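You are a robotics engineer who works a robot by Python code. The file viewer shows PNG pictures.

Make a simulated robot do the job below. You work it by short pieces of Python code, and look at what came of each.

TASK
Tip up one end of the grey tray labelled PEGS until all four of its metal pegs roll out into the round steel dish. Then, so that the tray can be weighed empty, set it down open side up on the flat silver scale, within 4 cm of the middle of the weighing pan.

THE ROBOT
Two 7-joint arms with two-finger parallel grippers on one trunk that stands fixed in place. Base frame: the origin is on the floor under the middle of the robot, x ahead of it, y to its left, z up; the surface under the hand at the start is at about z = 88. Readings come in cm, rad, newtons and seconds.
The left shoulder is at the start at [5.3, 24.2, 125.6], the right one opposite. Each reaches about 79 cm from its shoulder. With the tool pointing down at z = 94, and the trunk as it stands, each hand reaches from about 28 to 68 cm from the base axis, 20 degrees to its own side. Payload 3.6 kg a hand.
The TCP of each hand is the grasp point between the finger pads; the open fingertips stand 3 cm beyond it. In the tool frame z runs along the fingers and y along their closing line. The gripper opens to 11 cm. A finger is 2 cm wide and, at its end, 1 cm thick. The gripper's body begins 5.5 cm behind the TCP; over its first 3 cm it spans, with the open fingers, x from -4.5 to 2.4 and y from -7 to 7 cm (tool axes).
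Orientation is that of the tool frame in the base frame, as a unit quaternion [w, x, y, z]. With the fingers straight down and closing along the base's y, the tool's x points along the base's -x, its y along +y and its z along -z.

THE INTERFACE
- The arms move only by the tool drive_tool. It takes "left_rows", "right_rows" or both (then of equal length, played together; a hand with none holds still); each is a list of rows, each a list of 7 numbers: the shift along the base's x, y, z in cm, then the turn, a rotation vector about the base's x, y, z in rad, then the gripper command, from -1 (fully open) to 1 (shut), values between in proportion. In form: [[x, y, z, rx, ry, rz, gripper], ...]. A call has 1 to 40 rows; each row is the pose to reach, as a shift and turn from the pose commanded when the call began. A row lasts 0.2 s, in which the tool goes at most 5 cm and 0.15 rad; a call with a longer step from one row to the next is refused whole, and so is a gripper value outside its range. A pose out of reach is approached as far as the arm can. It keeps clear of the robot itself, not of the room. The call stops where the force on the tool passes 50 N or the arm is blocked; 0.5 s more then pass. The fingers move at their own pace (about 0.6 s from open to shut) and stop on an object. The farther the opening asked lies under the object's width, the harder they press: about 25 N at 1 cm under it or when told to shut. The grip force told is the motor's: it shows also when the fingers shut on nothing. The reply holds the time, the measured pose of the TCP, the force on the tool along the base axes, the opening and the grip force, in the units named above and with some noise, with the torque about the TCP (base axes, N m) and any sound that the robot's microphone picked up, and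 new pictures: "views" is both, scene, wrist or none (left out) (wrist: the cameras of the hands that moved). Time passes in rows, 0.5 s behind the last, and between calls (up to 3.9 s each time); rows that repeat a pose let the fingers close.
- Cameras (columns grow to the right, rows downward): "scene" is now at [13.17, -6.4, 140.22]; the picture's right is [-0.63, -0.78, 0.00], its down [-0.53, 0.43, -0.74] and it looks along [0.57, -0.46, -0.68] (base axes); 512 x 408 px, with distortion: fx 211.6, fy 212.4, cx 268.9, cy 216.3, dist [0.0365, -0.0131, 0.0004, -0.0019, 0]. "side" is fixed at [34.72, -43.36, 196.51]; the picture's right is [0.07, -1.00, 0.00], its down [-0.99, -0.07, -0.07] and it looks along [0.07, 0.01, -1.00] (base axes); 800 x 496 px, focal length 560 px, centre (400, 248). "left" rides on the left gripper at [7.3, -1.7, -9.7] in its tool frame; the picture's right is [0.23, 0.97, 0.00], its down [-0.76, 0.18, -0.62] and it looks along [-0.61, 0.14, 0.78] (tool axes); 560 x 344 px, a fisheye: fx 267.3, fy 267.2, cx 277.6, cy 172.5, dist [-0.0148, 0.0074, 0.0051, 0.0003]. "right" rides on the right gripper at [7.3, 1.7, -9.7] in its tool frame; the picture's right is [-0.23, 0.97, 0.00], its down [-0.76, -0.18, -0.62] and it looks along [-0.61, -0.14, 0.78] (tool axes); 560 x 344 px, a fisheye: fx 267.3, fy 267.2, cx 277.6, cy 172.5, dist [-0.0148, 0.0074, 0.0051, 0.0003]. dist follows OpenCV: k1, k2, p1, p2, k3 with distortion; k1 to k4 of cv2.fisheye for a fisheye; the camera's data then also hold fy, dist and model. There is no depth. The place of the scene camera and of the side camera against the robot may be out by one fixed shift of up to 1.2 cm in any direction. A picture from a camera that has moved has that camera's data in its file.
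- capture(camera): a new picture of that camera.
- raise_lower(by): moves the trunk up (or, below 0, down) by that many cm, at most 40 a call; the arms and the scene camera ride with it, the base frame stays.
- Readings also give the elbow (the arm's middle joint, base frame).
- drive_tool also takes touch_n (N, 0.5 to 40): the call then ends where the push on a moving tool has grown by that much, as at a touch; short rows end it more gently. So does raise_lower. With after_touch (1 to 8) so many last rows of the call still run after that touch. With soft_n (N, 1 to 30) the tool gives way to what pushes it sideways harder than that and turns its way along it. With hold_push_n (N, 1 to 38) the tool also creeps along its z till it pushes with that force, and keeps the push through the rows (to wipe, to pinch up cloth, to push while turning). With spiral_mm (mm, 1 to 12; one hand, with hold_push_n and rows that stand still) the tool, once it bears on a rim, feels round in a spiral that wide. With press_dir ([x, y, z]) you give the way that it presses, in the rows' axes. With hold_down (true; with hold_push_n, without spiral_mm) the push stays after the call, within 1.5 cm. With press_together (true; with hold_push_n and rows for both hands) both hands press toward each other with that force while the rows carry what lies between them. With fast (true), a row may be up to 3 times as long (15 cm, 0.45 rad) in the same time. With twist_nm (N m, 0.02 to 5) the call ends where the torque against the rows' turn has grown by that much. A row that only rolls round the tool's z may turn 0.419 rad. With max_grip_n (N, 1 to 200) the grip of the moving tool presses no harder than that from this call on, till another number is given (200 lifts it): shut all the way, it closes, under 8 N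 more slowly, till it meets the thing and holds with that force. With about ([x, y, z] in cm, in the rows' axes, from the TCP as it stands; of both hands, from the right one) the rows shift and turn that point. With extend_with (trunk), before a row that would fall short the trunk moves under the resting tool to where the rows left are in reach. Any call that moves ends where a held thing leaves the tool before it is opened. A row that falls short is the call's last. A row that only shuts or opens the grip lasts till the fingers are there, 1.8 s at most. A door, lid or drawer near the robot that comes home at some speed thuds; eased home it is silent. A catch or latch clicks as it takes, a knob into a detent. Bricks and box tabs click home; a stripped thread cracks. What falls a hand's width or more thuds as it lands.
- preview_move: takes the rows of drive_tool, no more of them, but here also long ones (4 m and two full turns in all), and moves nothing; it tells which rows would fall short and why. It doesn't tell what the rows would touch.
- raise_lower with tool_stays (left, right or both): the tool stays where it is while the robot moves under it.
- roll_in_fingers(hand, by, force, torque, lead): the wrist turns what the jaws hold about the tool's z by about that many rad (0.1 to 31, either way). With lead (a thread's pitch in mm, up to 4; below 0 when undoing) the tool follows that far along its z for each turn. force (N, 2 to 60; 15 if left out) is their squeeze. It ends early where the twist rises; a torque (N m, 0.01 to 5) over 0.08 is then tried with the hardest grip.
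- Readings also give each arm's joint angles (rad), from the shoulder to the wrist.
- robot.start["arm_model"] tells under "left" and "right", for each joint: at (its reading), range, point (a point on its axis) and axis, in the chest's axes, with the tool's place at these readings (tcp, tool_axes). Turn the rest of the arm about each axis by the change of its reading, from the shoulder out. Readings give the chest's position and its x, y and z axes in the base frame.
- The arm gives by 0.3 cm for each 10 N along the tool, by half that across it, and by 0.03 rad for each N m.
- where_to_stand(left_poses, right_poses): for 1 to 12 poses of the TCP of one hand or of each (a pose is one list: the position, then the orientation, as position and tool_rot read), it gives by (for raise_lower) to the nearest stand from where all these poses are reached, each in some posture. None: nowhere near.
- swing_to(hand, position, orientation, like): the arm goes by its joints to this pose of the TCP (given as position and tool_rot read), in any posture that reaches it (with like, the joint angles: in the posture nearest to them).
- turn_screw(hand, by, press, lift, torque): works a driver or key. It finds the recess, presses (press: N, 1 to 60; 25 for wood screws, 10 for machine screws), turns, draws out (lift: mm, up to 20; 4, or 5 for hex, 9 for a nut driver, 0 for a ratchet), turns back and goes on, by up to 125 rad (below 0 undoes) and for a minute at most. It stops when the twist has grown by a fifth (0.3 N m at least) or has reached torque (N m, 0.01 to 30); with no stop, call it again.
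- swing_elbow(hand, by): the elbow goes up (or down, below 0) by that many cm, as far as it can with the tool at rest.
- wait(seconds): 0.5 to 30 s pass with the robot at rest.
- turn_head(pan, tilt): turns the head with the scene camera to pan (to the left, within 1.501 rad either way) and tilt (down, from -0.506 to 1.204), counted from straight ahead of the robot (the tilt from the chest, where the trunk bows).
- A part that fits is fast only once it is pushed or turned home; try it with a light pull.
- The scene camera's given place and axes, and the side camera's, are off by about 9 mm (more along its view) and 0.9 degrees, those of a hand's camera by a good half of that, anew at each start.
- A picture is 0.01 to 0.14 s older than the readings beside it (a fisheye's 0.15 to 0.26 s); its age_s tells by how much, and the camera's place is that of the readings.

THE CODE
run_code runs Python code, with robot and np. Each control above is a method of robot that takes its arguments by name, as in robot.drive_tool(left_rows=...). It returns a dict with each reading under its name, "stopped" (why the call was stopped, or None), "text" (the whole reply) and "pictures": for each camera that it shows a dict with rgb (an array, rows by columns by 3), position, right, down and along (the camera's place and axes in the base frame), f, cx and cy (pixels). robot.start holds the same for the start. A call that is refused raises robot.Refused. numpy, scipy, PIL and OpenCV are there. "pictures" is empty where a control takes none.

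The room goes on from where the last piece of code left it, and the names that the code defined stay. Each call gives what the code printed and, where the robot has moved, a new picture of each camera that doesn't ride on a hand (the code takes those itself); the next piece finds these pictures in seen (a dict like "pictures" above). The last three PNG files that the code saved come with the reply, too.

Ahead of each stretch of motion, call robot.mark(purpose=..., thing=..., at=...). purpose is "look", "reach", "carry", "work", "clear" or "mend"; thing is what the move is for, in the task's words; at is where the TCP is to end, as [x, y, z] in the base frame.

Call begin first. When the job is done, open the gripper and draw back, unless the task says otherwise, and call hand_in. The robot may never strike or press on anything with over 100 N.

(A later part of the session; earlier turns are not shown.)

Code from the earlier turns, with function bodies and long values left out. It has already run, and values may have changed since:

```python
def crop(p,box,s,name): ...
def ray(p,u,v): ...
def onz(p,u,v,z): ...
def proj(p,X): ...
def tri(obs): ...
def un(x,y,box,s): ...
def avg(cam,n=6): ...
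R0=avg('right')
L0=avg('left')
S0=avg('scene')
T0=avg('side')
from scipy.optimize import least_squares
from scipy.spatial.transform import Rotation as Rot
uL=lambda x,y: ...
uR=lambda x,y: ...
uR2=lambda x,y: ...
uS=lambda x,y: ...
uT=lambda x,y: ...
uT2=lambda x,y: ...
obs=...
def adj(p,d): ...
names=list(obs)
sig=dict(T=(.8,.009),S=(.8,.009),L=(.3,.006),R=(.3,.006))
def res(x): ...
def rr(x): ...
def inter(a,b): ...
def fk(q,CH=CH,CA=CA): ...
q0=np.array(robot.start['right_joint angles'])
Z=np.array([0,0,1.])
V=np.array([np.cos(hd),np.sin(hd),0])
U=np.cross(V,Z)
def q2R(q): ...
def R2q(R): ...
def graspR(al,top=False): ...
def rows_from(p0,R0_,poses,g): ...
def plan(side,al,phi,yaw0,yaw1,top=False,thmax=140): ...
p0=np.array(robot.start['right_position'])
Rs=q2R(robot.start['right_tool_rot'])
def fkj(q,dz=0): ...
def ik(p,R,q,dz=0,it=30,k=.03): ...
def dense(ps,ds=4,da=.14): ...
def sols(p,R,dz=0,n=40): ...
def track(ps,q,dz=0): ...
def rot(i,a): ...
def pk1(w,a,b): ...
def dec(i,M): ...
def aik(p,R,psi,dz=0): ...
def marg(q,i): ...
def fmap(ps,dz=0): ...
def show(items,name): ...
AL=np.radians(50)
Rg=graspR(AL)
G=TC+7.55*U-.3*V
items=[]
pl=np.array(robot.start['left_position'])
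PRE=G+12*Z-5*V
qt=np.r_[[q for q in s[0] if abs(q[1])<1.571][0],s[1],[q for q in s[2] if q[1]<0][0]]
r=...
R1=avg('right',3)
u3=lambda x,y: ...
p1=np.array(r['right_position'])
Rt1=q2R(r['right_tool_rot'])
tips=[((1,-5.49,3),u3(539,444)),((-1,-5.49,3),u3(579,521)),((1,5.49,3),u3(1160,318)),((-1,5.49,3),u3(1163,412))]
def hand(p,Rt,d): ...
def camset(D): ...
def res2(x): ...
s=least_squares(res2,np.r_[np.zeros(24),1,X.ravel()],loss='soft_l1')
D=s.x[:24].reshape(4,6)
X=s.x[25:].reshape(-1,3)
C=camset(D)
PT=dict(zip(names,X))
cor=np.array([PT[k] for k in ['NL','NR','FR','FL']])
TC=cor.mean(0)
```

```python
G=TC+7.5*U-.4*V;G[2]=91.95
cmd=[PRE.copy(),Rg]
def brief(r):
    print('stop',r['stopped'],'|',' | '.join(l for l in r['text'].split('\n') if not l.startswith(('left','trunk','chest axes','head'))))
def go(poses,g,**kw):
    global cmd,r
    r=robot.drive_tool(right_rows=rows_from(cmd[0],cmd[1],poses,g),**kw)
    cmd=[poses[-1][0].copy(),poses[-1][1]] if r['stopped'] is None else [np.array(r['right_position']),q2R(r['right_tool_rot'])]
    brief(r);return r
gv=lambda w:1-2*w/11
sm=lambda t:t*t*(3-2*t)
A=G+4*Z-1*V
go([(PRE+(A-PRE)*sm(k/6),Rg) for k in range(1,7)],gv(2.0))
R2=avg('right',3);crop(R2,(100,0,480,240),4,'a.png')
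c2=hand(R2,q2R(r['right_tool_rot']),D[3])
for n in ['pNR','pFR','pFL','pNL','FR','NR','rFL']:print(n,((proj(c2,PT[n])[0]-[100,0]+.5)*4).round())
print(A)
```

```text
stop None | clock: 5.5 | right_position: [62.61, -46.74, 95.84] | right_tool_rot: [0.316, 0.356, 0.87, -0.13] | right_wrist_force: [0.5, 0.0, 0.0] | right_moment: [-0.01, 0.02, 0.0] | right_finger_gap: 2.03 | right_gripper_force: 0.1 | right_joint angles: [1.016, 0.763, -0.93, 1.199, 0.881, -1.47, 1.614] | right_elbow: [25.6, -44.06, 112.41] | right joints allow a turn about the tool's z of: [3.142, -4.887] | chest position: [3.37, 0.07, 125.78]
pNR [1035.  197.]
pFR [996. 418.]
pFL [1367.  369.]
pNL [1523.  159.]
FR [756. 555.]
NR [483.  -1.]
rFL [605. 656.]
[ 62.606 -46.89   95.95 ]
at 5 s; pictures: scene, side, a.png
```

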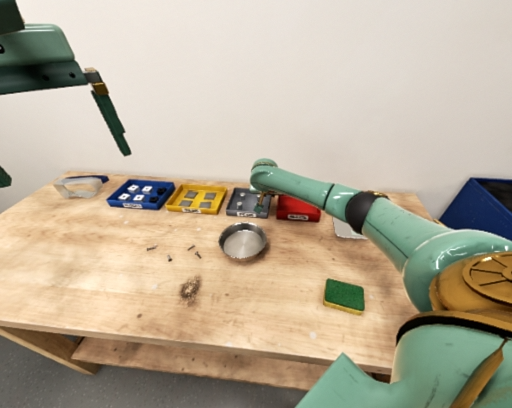

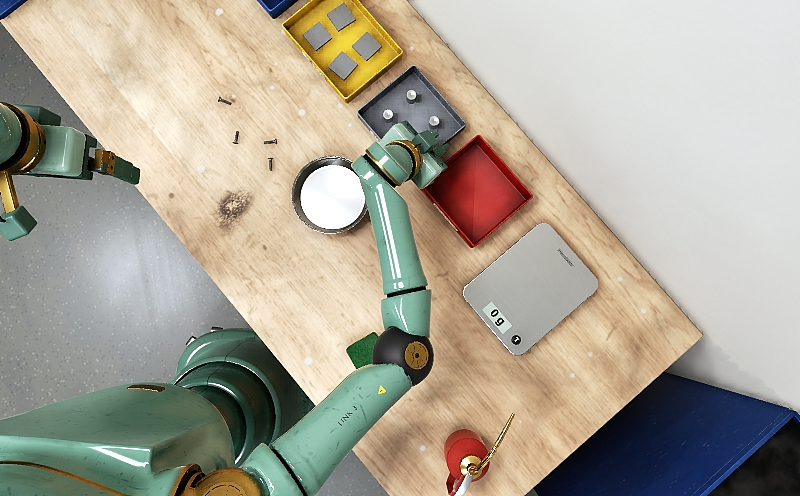

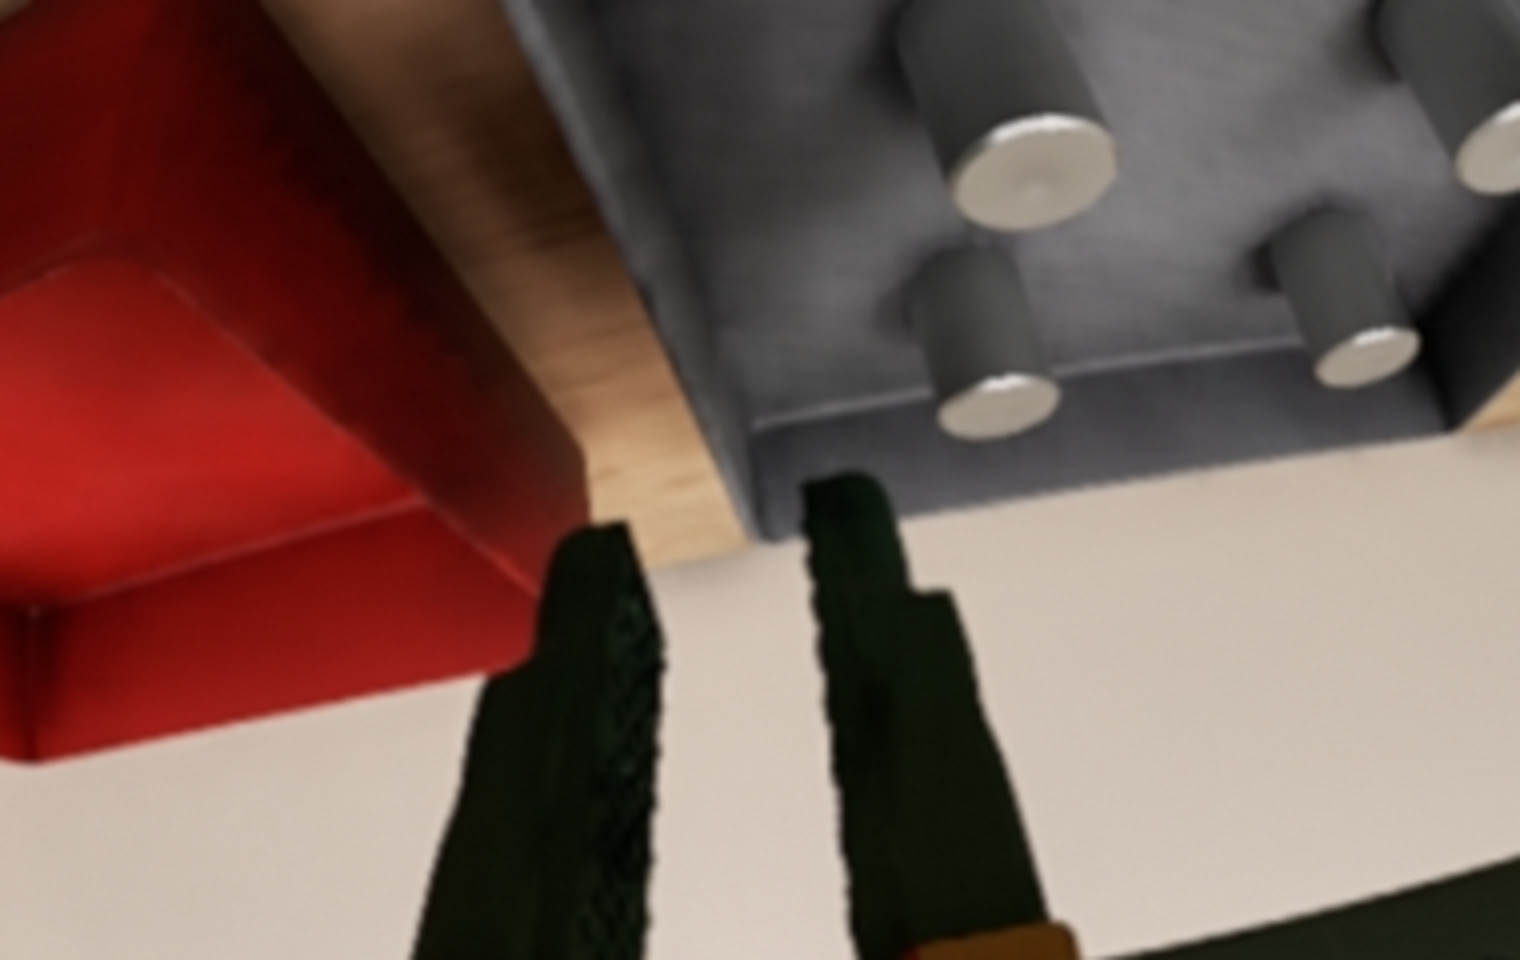

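```python
u4=lambda x,y:un(x,y,(100,0),4)
for n,uv in dict(pFR=(998,406),pFL=(1367,356),FR=(757,543),FL=(1460,432),rFR=(27,768),pNR=(1035,176)).items():obs[n]['R2']=u4(*uv)
obs['pNR'].pop('R1')
Rt2=q2R(r['right_tool_rot'])
tips+=[((1,-1.01,3),u4(627,521)),((1,1.01,3),u4(803,483))]
def camset(D):return dict(T=adj(T0,D[0]),S=adj(S0,D[1]),L=adj(L0,D[2]),R=hand(R0,Rs,D[3]),R1=hand(R1,Rt1,D[3]),R2=hand(R2,Rt2,D[3]))
s=least_squares(res2,np.r_[np.zeros(24),1,X.ravel()],loss='soft_l1')
D=s.x[:24].reshape(4,6);X=s.x[25:].reshape(-1,3);C=camset(D);PT=dict(zip(names,X))
print(D,s.x[24],s.fun[-17:-5])
for n in names[:17]:print(n,PT[n].round(2))
cor=np.array([PT[k] for k in ['NL','NR','FR','FL']]);TC=cor.mean(0);print(TC)
for uv in [(502,0),(535,0),(600,215),(757,543)]:
    w=onz(C['R2'],*u4(*uv),TC[2]);print('wall',(w-TC)@U,(w-TC)@V,(w-G)@U)
o,d=ray(C['R2'],*u4(900,402));print('floor',o+d*(((TC-o)@V+6.85)/(d@V)))
f=least_squares(rr,[52,-28,92,7]);print('rim',f.x)
```

```text
[[ 0.43  -0.069  0.301  0.005 -0.005  0.009]
 [-0.393 -0.491  1.138 -0.008 -0.007  0.002]
 [ 0.169 -0.228  0.101 -0.007 -0.004 -0.003]
 [-0.16  -0.255  0.907  0.005  0.002  0.003]] 0.9450159942855347 [ 1.734 -0.378  1.671 -0.072 -0.783  0.356 -1.058  0.299  2.135 -0.491 -0.998  0.518]
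pNL [ 69.35 -37.79  90.82]
pNR [ 64.57 -42.59  90.85]
pFR [ 68.8  -46.85  90.84]
pFL [ 73.57 -42.01  90.86]
NL [ 69.19 -31.92  90.97]
NR [ 58.31 -42.87  90.89]
FR [ 68.51 -52.93  90.94]
FL [ 79.49 -41.88  91.01]
NRb [ 58.51 -42.65  88.19]
NLb [ 69.44 -31.87  88.17]
dish [ 52.63 -28.33  89.25]
tare [ 28.14 -65.43  89.92]
zero [ 32.83 -61.07  89.78]
rFL [ 66.25 -55.34  92.49]
rFR [ 55.23 -66.34  92.52]
rNL [ 55.92 -45.03  92.17]
spot [ 31.42 -47.29  88.16]
[ 68.875 -42.399  90.955]
wall 7.768619921326296 -6.984675226838555 0.16913521629270767
wall 7.5252367091196986 -6.880567482965731 -0.07424799591388917
wall 7.820059361197048 -3.8248111663345457 0.2205746561634594
wall 7.740404255306824 7.043392586104985 0.1409195502732367
floor [ 70.644 -50.361  88.633]
rim [ 52.64  -28.407  91.967   7.546]
at 5 s; pictures: none, as the robot has not moved
```

```python
G=TC+7.65*U+0*V;G[2]=91.85
robot.mark(purpose='reach',thing='grey tray labelled PEGS',at=[float(x) for x in G])
a=cmd[0].copy()
go([(a+(G-a)*k/9,Rg) for k in range(1,10)],gv(2.0),touch_n=5)
if r['stopped'] is None:
    go([(G,Rg)],1.0)
R3=avg('right',3);crop(R3,(0,0,560,344),3,'a.png')
```

```text
stop None | clock: 7.7 | right_position: [63.35, -47.85, 91.9] | right_tool_rot: [0.316, 0.356, 0.87, -0.13] | right_wrist_force: [-0.3, -0.5, -0.6] | right_moment: [0.05, 0.02, 0.0] | right_finger_gap: 2.03 | right_gripper_force: 0.0 | right_joint angles: [1.004, 0.7, -0.953, 1.023, 0.798, -1.297, 1.538] | right_elbow: [26.56, -42.33, 111.67] | right joints allow a turn about the tool's z of: [2.967, -4.712] | chest position: [3.37, 0.06, 125.78]
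stop None | clock: 8.2 | right_position: [63.35, -47.85, 91.92] | right_tool_rot: [0.316, 0.356, 0.87, -0.129] | right_wrist_force: [-0.4, 0.3, -0.1] | right_mean force: [0.11, -0.05, 0.05] | right_moment: [0.0, -0.03, -0.02] | right_finger_gap: 0.26 | right_gripper_force: 25.2 | right_joint angles: [1.004, 0.7, -0.953, 1.025, 0.798, -1.3, 1.539] | right_elbow: [26.56, -42.33, 111.67] | right joints allow a turn about the tool's z of: [2.967, -4.712] | chest position: [3.38, 0.05, 125.77]
at 8 s; pictures: scene, side, a.png
```

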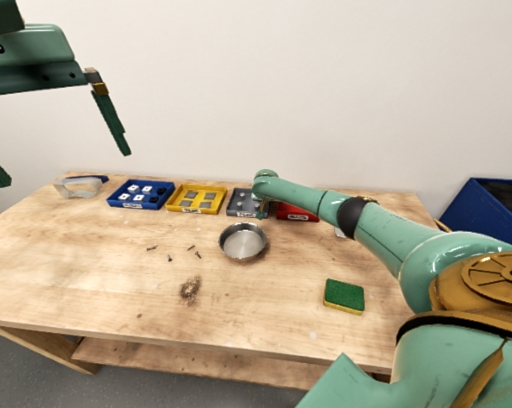

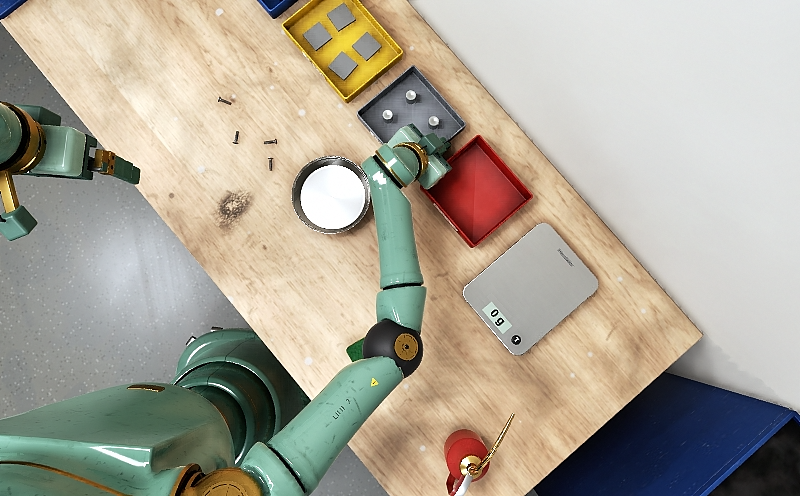

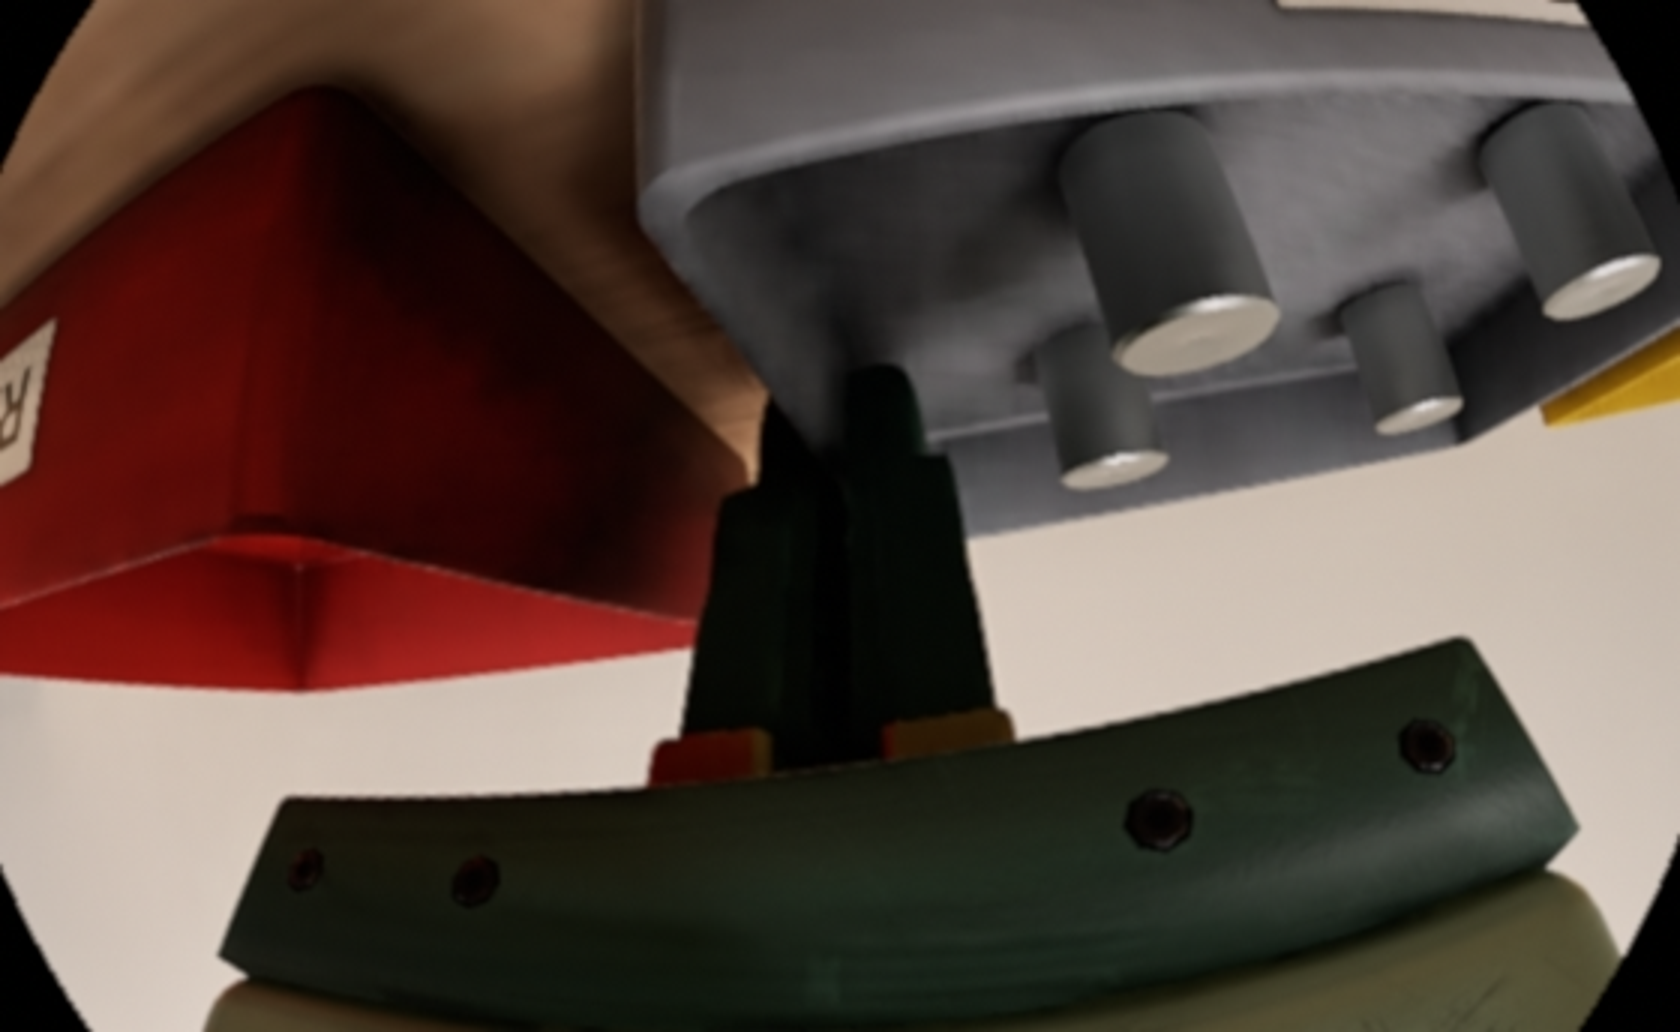

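```python
LF=G+6.5*Z-1*V
robot.mark(purpose='carry',thing='grey tray labelled PEGS',at=[float(x) for x in LF])
go([(G+6.5*Z*sm(k/7)-V*(k/7)**2,Rg) for k in range(1,8)],1.0)
R4=avg('right',3);crop(R4,(0,0,560,344),3,'a.png')
```

```text
stop None | clock: 9.9 | right_position: [62.75, -47.13, 98.22] | right_tool_rot: [0.314, 0.357, 0.87, -0.133] | right_wrist_force: [-0.4, 0.4, -1.8] | right_moment: [-0.1, 0.09, -0.02] | right_finger_gap: 0.26 | right_gripper_force: 25.3 | right_joint angles: [1.056, 0.787, -0.93, 1.234, 0.935, -1.534, 1.614] | right_elbow: [25.87, -44.51, 113.56] | right joints allow a turn about the tool's z of: [3.142, -4.712] | chest position: [3.4, 0.06, 125.74]
at 10 s; pictures: scene, side, a.png
```

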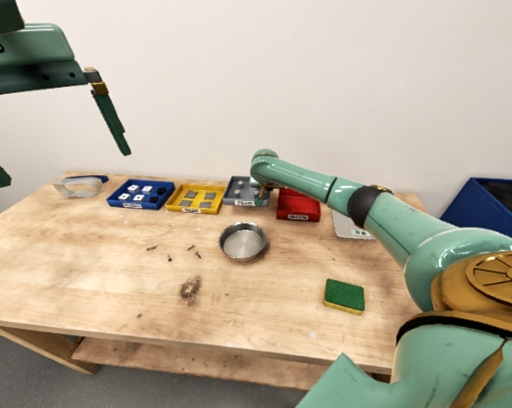

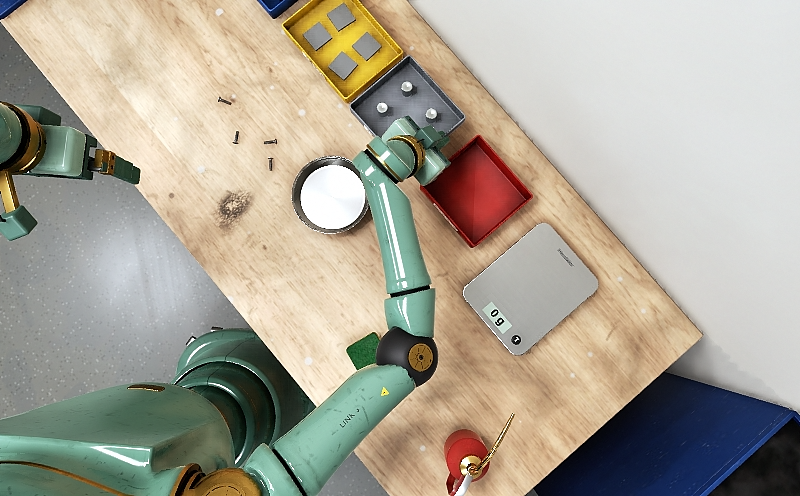

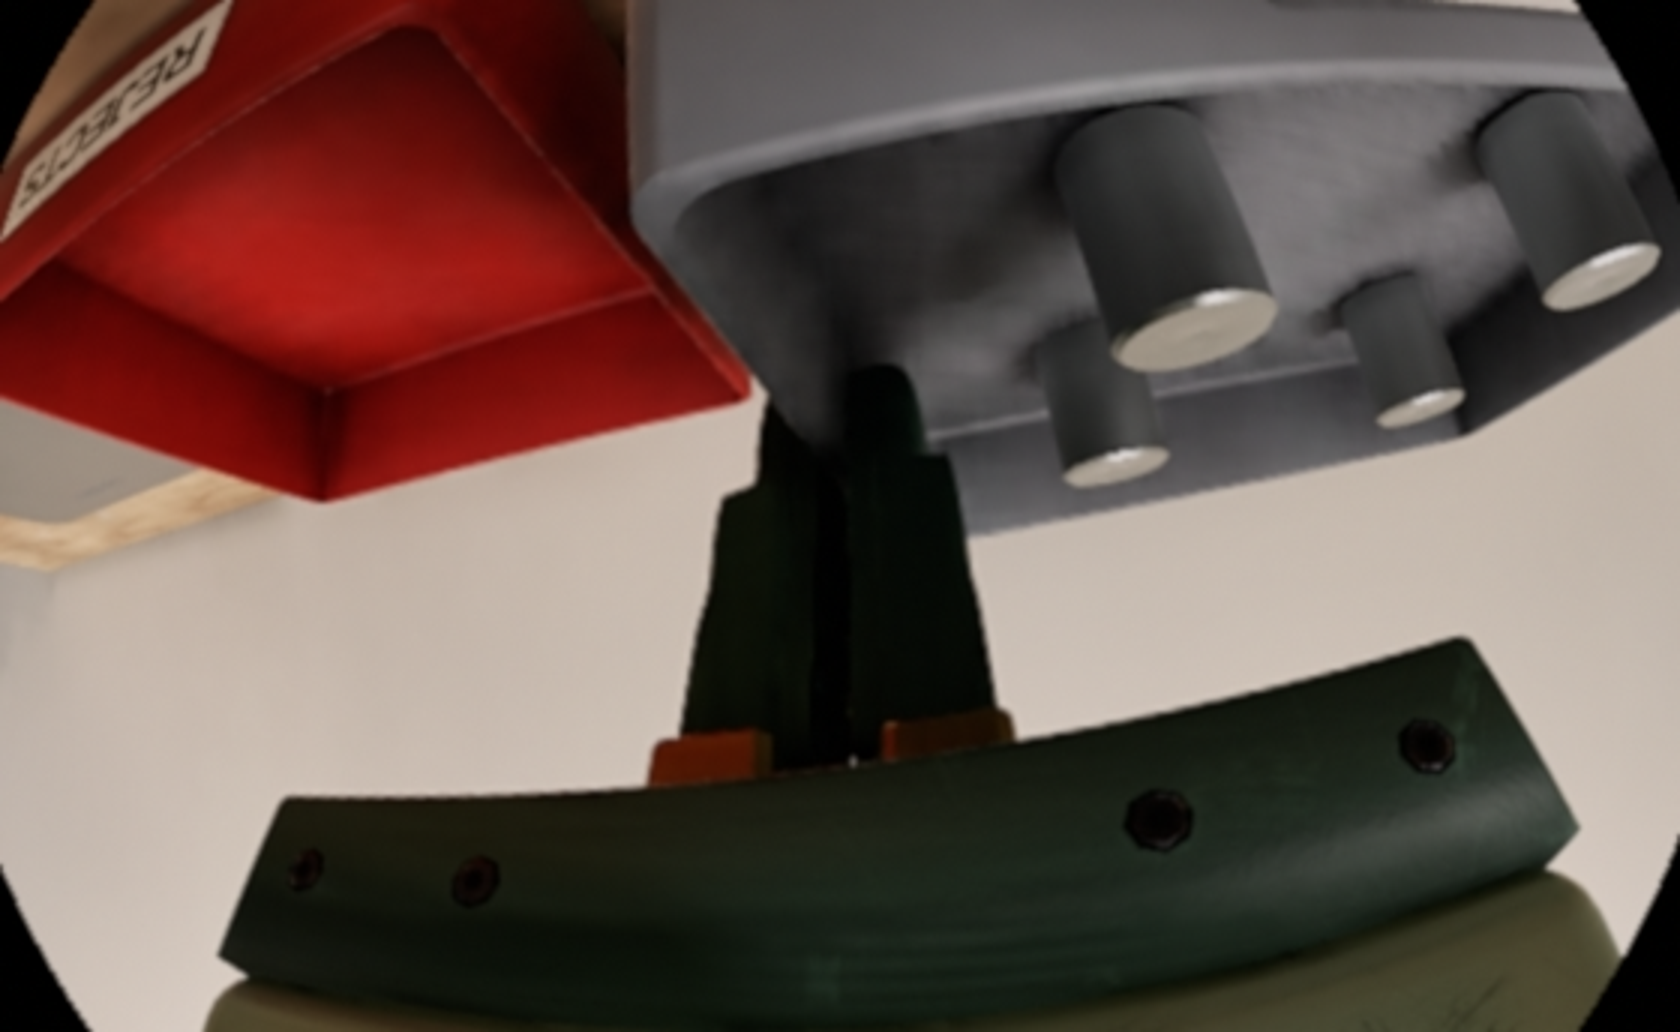

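```python
crop(S0,(400,190,512,320),7,'a.png');crop(R0,(30,0,150,80),7,'b.png')
print(tri([(C['T'],513,413),(C['S'],436,221)]))
print(tri([(C['T'],513,413),(C['R'],71,20)]))
for z in (96,100,104,108):print(onz(C['T'],472,469,z))
print(onz(C['T'],463,448,88.2))
```

```text
(array([ 17.2 , -62.66, 105.37]), [0.3, 0.3])
(array([ 17.43, -62.53, 105.6 ]), [0.11, 0.11])
[  5.52  -58.018  96.   ]
[  6.696 -57.439 100.   ]
[  7.871 -56.861 104.   ]
[  9.047 -56.282 108.   ]
[  6.939 -57.181  88.2  ]
at 10 s; pictures: a.png, b.png
```

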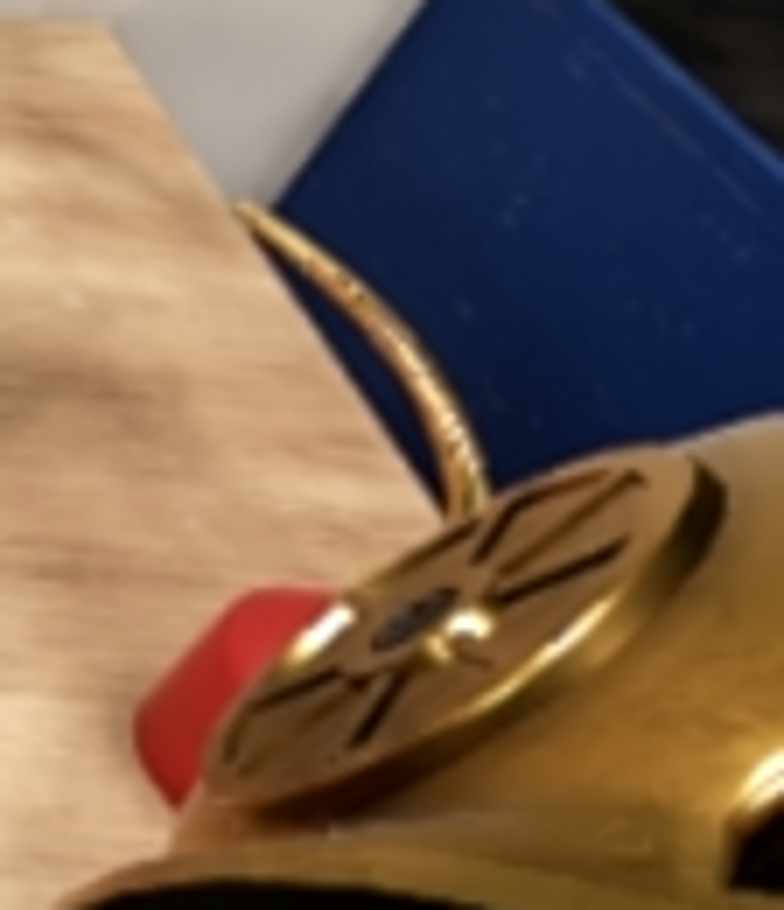

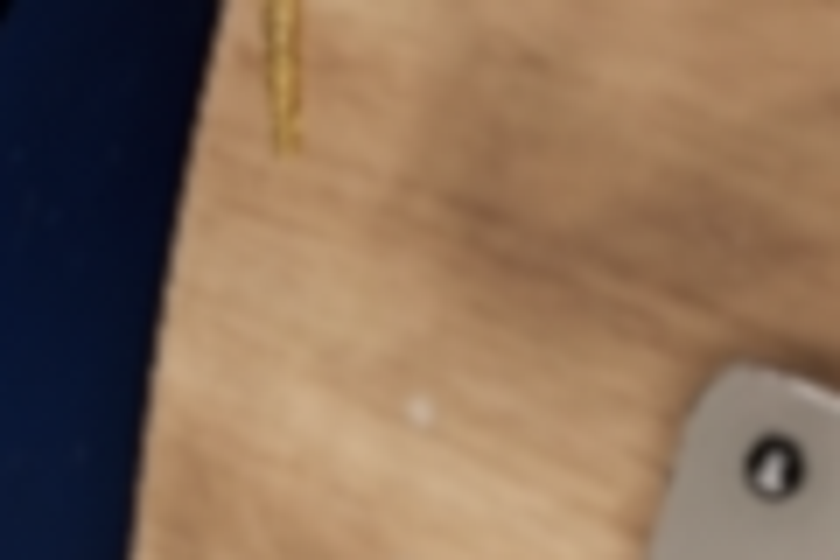

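```python
q1=np.array([1.058,0.864,-0.885,1.536,1.1,-1.845,1.824])
def trk(ps,q):
    Q=[];El=[]
    for p,R in ps:
        q,e,pts=ik(p,R,q,k=0);Q.append(q);El.append(pts[[1,3,5]])
    return np.array(Q),np.array(El)
print(trk(dense([(PRE,Rg),(G,Rg)],1),q1)[0][-1])
DISH=np.array([52.64,-28.38,92.0]);TAB=88.17
TCg=G-7.55*U;TCg[2]=90.9
LIP=TCg-7.6*U+7.05*V;dv=(V-U)/2**.5;axv=np.cross(Z,dv)
def pour(th,y0=60,y1=150,off=2.3,zl=92.2):
    Y=Rot.from_rotvec(Z*np.radians(y0+(y1-y0)*th/135));M=Y*Rot.from_rotvec(axv*np.radians(th))
    L=DISH-off*Y.apply(dv);L[2]=zl+(96.6-zl)*max(0,1-th/95)**1.3
    return L+M.apply(G-LIP),M*Rg
tt=np.linspace(-1,1,41)
TRAY=np.array([TCg+a*7.7*U+b*7.15*V-h*Z for h in (0,1.35,2.7) for t in tt for a,b in ((t,1),(t,-1),(1,t),(-1,t))]+[TCg+a*7.7*U+b*7.15*V-2.7*Z for a in tt[::2] for b in tt[::2]])
TRL=Rg.inv().apply(TRAY-G)
an=np.linspace(0,6.283,90);RIM=DISH+7.3*np.c_[np.cos(an),np.sin(an),0*an]
OIL=np.array([[7,-57.3,101],[8.5,-58,104],[12,-60,106],[17.3,-62.6,105.6],[2,-55,102.5],[7,-53.6,97]])
def sd(Pn,a,b):
    t=np.clip((Pn-a)@(b-a)/((b-a)@(b-a)),0,1);return np.linalg.norm(Pn-a-t[:,None]*(b-a),axis=1).min()
LH=np.array([[46.8,-9,128],[46.8,3,128],[39.6,-4.5,140]])
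def report(ps,q,every=3):
    Q,El=trk(ps,q)
    for i in list(range(0,len(ps),every))+[len(ps)-1]:
        p,R=ps[i];T=p+R.apply(TRL)
        print(i,p.round(0),Q[i].round(1),'elb',El[i,1].round(),'wr',El[i,2].round(),'oil %.1f'%min(sd(OIL,*El[i,:2]),sd(OIL,*El[i,1:])),'rim %.1f low %.1f'%(np.linalg.norm(T[:,None]-RIM,axis=2).min(),T[:,2].min()),'LH %.0f'%sd(LH,p,El[i,2]))
    return Q
qn=np.array(r['right_joint angles'])
ps=dense([(LF,Rg),pour(0)])+[pour(t) for t in range(5,141,5)]
Q=report(ps,qn,2)
for psi in range(0,101,15):
    print(psi,min(sd(OIL,np.array([5.3,-24.1,125.6]),aik(p,R,np.radians(psi))[3]) for p,R in ps))
```

```text
[ 1.017  0.705 -0.982  1.02   0.81  -1.289  1.546]
0 [ 63. -47.  98.] [ 1.1  0.8 -0.9  1.2  0.9 -1.5  1.6] elb [ 26. -45. 114.] wr [ 54. -39. 113.] oil 21.5 rim 6.5 low 94.7 LH 34
2 [ 59. -47.  98.] [ 0.9  1.  -0.9  1.5  1.  -1.3  1.4] elb [ 21. -49. 114.] wr [ 49. -41. 113.] oil 16.5 rim 2.6 low 94.5 LH 36
4 [ 56. -47.  98.] [ 0.8  1.2 -0.9  1.6  1.1 -1.1  1.1] elb [ 16. -52. 116.] wr [ 44. -44. 113.] oil 13.9 rim 2.3 low 94.3 LH 38
6 [ 52. -47.  98.] [ 0.8  1.3 -0.9  1.7  1.2 -0.8  0.7] elb [ 13. -54. 119.] wr [ 40. -47. 112.] oil 14.5 rim 2.1 low 94.1 LH 42
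8 [ 49. -47.  98.] [ 0.7  1.5 -1.   1.7  1.6 -0.6  0.2] elb [ 10. -55. 122.] wr [ 37. -50. 112.] oil 15.5 rim 1.9 low 93.9 LH 45
10 [ 51. -47. 100.] [ 0.8  1.4 -0.9  1.7  1.6 -1.   0.1] elb [ 13. -54. 120.] wr [ 41. -49. 115.] oil 15.5 rim 2.0 low 93.3 LH 42
12 [ 53. -46. 102.] [ 1.   1.2 -0.9  1.6  1.6 -1.3  0.1] elb [ 16. -53. 119.] wr [ 44. -47. 118.] oil 15.5 rim 2.0 low 92.9 LH 39
14 [ 56. -45. 104.] [ 1.1  1.1 -1.   1.6  1.5 -1.5  0.1] elb [ 19. -51. 119.] wr [ 47. -43. 120.] oil 17.1 rim 2.0 low 92.5 LH 35
16 [ 58. -42. 105.] [ 1.2  1.  -1.   1.6  1.5 -1.6  0.1] elb [ 22. -49. 119.] wr [ 49. -39. 122.] oil 19.1 rim 2.0 low 92.2 LH 31
18 [ 59. -40. 107.] [ 1.2  0.9 -1.1  1.6  1.4 -1.8  0. ] elb [ 25. -48. 118.] wr [ 50. -35. 122.] oil 21.0 rim 2.1 low 92.0 LH 26
20 [ 60. -37. 107.] [ 1.3  0.9 -1.1  1.6  1.3 -1.8  0. ] elb [ 26. -46. 118.] wr [ 50. -30. 122.] oil 22.7 rim 2.1 low 91.9 LH 22
22 [ 60. -33. 108.] [ 1.3  0.8 -1.2  1.7  1.1 -1.9  0. ] elb [ 27. -45. 118.] wr [ 49. -25. 121.] oil 23.8 rim 2.2 low 91.9 LH 18
24 [ 60. -30. 108.] [ 1.3  0.8 -1.3  1.8  1.  -2.   0. ] elb [ 28. -44. 117.] wr [ 46. -22. 119.] oil 24.6 rim 2.3 low 92.0 LH 15
26 [ 58. -27. 108.] [ 1.2  0.7 -1.3  1.9  0.8 -2.  -0. ] elb [ 28. -43. 116.] wr [ 43. -18. 117.] oil 24.8 rim 2.3 low 92.2 LH 15
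28 [ 56. -24. 107.] [ 1.2  0.7 -1.4  2.   0.6 -2.  -0. ] elb [ 28. -43. 115.] wr [ 40. -16. 113.] oil 24.6 rim 2.4 low 92.1 LH 18
30 [ 54. -22. 107.] [ 1.2  0.7 -1.6  2.1  0.4 -2.  -0. ] elb [ 28. -43. 114.] wr [ 36. -16. 110.] oil 24.0 rim 2.6 low 92.1 LH 22
32 [ 51. -20. 105.] [ 1.2  0.7 -1.7  2.1  0.2 -2.1  0. ] elb [ 27. -43. 114.] wr [ 33. -16. 106.] oil 23.3 rim 3.0 low 92.1 LH 25
34 [ 49. -19. 104.] [ 1.2  0.7 -1.9  2.1 -0.1 -2.1  0.1] elb [ 26. -43. 113.] wr [ 30. -17. 101.] oil 22.6 rim 3.4 low 92.1 LH 26
36 [ 46. -19. 102.] [ 1.1  0.7 -2.1  2.  -0.4 -2.1  0.1] elb [ 26. -43. 112.] wr [ 28. -19.  96.] oil 21.9 rim 3.8 low 92.1 LH 28
36 [ 46. -19. 102.] [ 1.1  0.7 -2.1  2.  -0.4 -2.1  0.1] elb [ 26. -43. 112.] wr [ 28. -19.  96.] oil 21.9 rim 3.8 low 92.1 LH 28
0 21.016881653265546
15 15.845440174392886
30 11.700040709609006
45 10.340701491122847
60 9.05049927739122
75 11.111514007629696
90 14.69729927179772
at 10 s; pictures: none, as the robot has not moved
```

```python
def lerp(a,b,t):return a[0]+(b[0]-a[0])*t,Rot.from_rotvec((b[1]*a[1].inv()).as_rotvec()*t)*a[1]
ps=[lerp((LF,Rg),pour(0),sm(k/14)) for k in range(1,15)]+[pour(t) for t in np.linspace(0,65,27)[1:]]
pv=robot.preview_move(right_rows=rows_from(*cmd,ps[1::2]+[pour(t) for t in range(70,141,5)],1));print(pv['text'])
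if 'every row' in pv['text']:
    robot.mark(purpose='carry',thing='grey tray labelled PEGS',at=[float(x) for x in pour(0)[0]])
    go(ps[:14],1.0)
    if r['stopped'] is None:
        robot.mark(purpose='work',thing='grey tray labelled PEGS',at=[float(x) for x in ps[-1][0]])
        go(ps[14:],1.0)
R5=avg('right',2);crop(R5,(0,0,560,344),2,'a.png')
crop(avg('side',2),(250,100,450,280),5,'b.png');crop(avg('scene',2),(190,150,330,280),7,'c.png')
```

```text
every row is in reach
stop None | clock: 13.1 | right_position: [48.75, -46.82, 97.64] | right_tool_rot: [0.34, -0.127, 0.931, 0.044] | right_wrist_force: [0.0, -0.1, -2.5] | right_moment: [-0.17, -0.04, 0.01] | right_finger_gap: 0.26 | right_gripper_force: 24.9 | right_joint angles: [0.698, 1.457, -0.956, 1.749, 1.546, -0.637, 0.195] | right_elbow: [9.85, -55.03, 121.82] | right joints allow a turn about the tool's z of: [2.793, -3.142] | chest position: [3.38, 0.04, 125.74]
stop None | clock: 18.8 | right_position: [60.19, -34.82, 107.75] | right_tool_rot: [0.117, -0.566, 0.741, -0.342] | right_wrist_force: [-0.1, -0.3, -3.0] | right_moment: [0.01, -0.11, 0.0] | right_finger_gap: 0.26 | right_gripper_force: 24.9 | right_joint angles: [1.288, 0.838, -1.164, 1.677, 1.208, -1.866, 0.019] | right_elbow: [26.78, -45.59, 117.99] | right joints allow a turn about the tool's z of: [4.363, -3.142] | chest position: [3.4, 0.06, 125.71]
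at 19 s; pictures: scene, side, a.png, b.png, c.png
```

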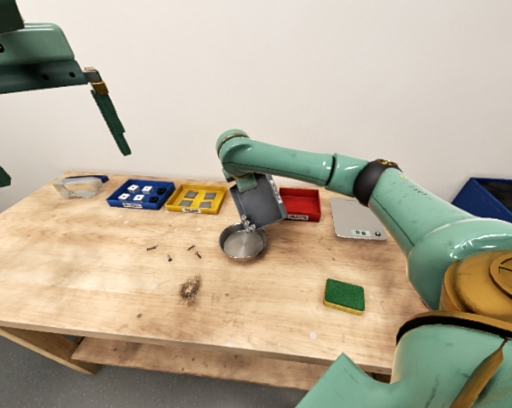

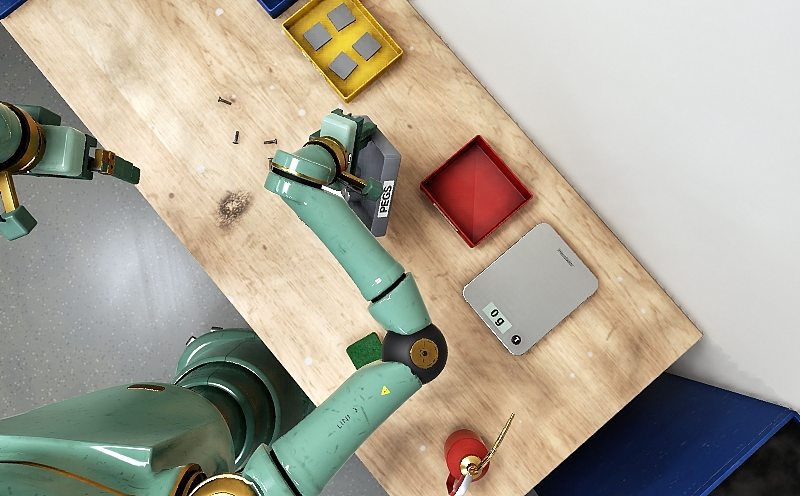

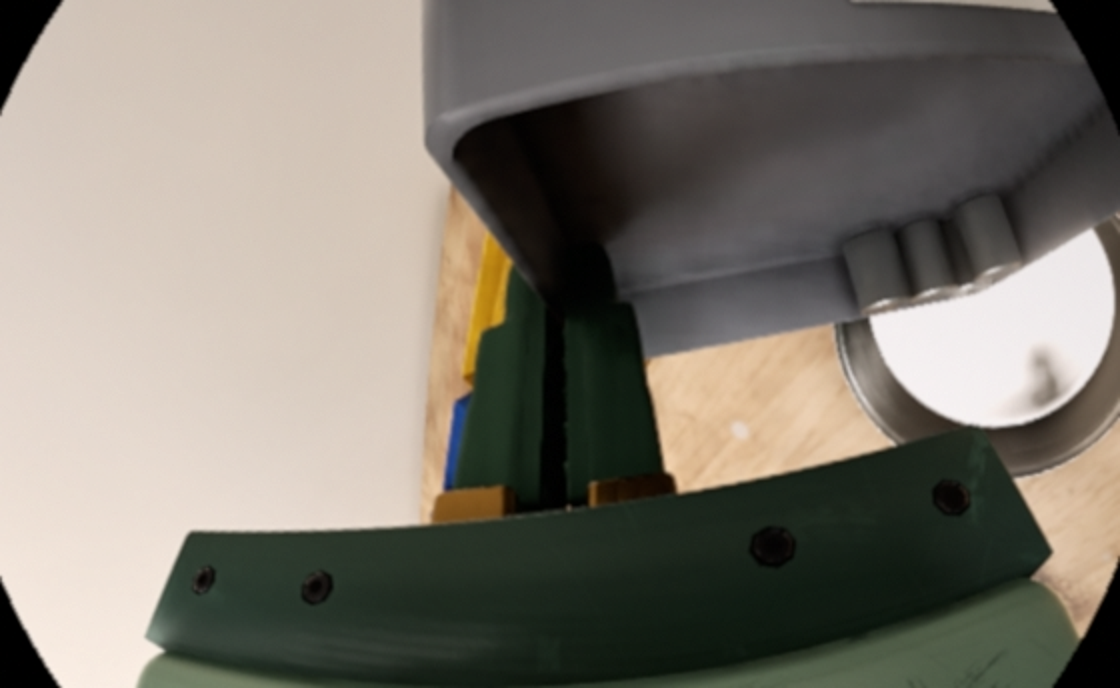

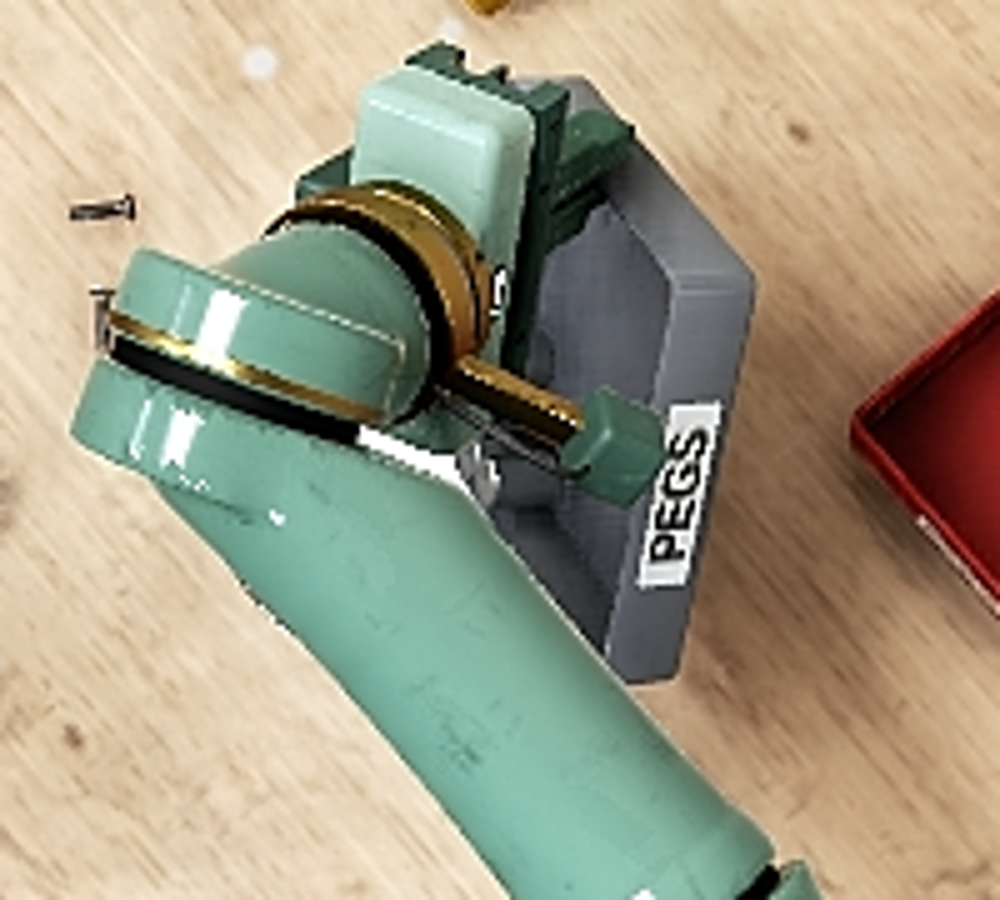

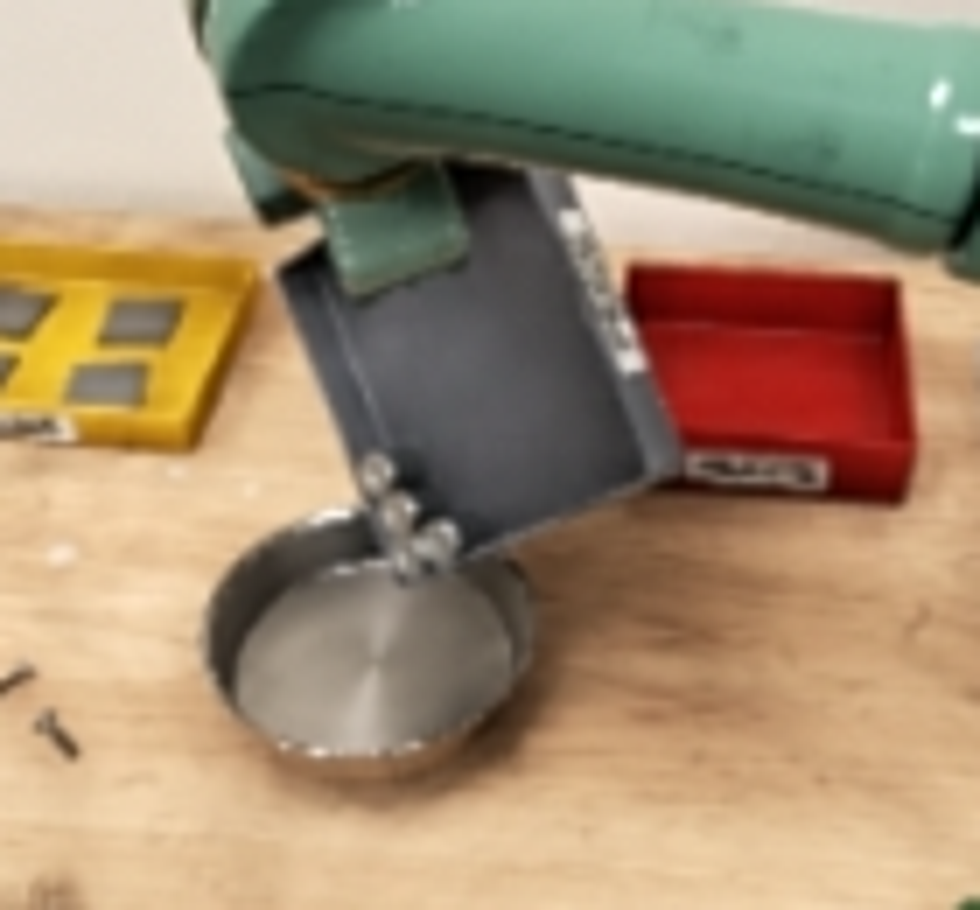

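```python
ths=[66.5,69]+list(np.arange(72,97,3.))+list(np.arange(98,125,1.5))
zl=lambda t:92.2-.3*min(1,max(0,(t-65)/35))
ps=[pour(t,zl=zl(t)) for t in ths];print(len(ps),ths[-1])
robot.mark(purpose='work',thing='grey tray labelled PEGS',at=[float(x) for x in ps[-1][0]])
go(ps,1.0)
R5=avg('right',1);crop(R5,(0,0,560,344),2,'a.png')
crop(avg('side',1),(250,100,450,280),5,'b.png');crop(avg('scene',1),(170,160,310,290),7,'c.png')
```

```text
29 123.5
stop None | clock: 24.9 | right_position: [50.36, -19.38, 104.37] | right_tool_rot: [-0.162, 0.635, -0.272, 0.704] | right_wrist_force: [-0.2, -0.1, -0.9] | right_moment: [0.08, 0.01, -0.01] | right_finger_gap: 0.26 | right_gripper_force: 24.7 | right_joint angles: [1.159, 0.733, -1.798, 2.084, 0.052, -2.059, 0.024] | right_elbow: [27.16, -43.14, 113.05] | right joints allow a turn about the tool's z of: [4.538, -3.84] | chest position: [3.36, 0.06, 125.81]
at 25 s; pictures: scene, side, a.png, b.png, c.png
```

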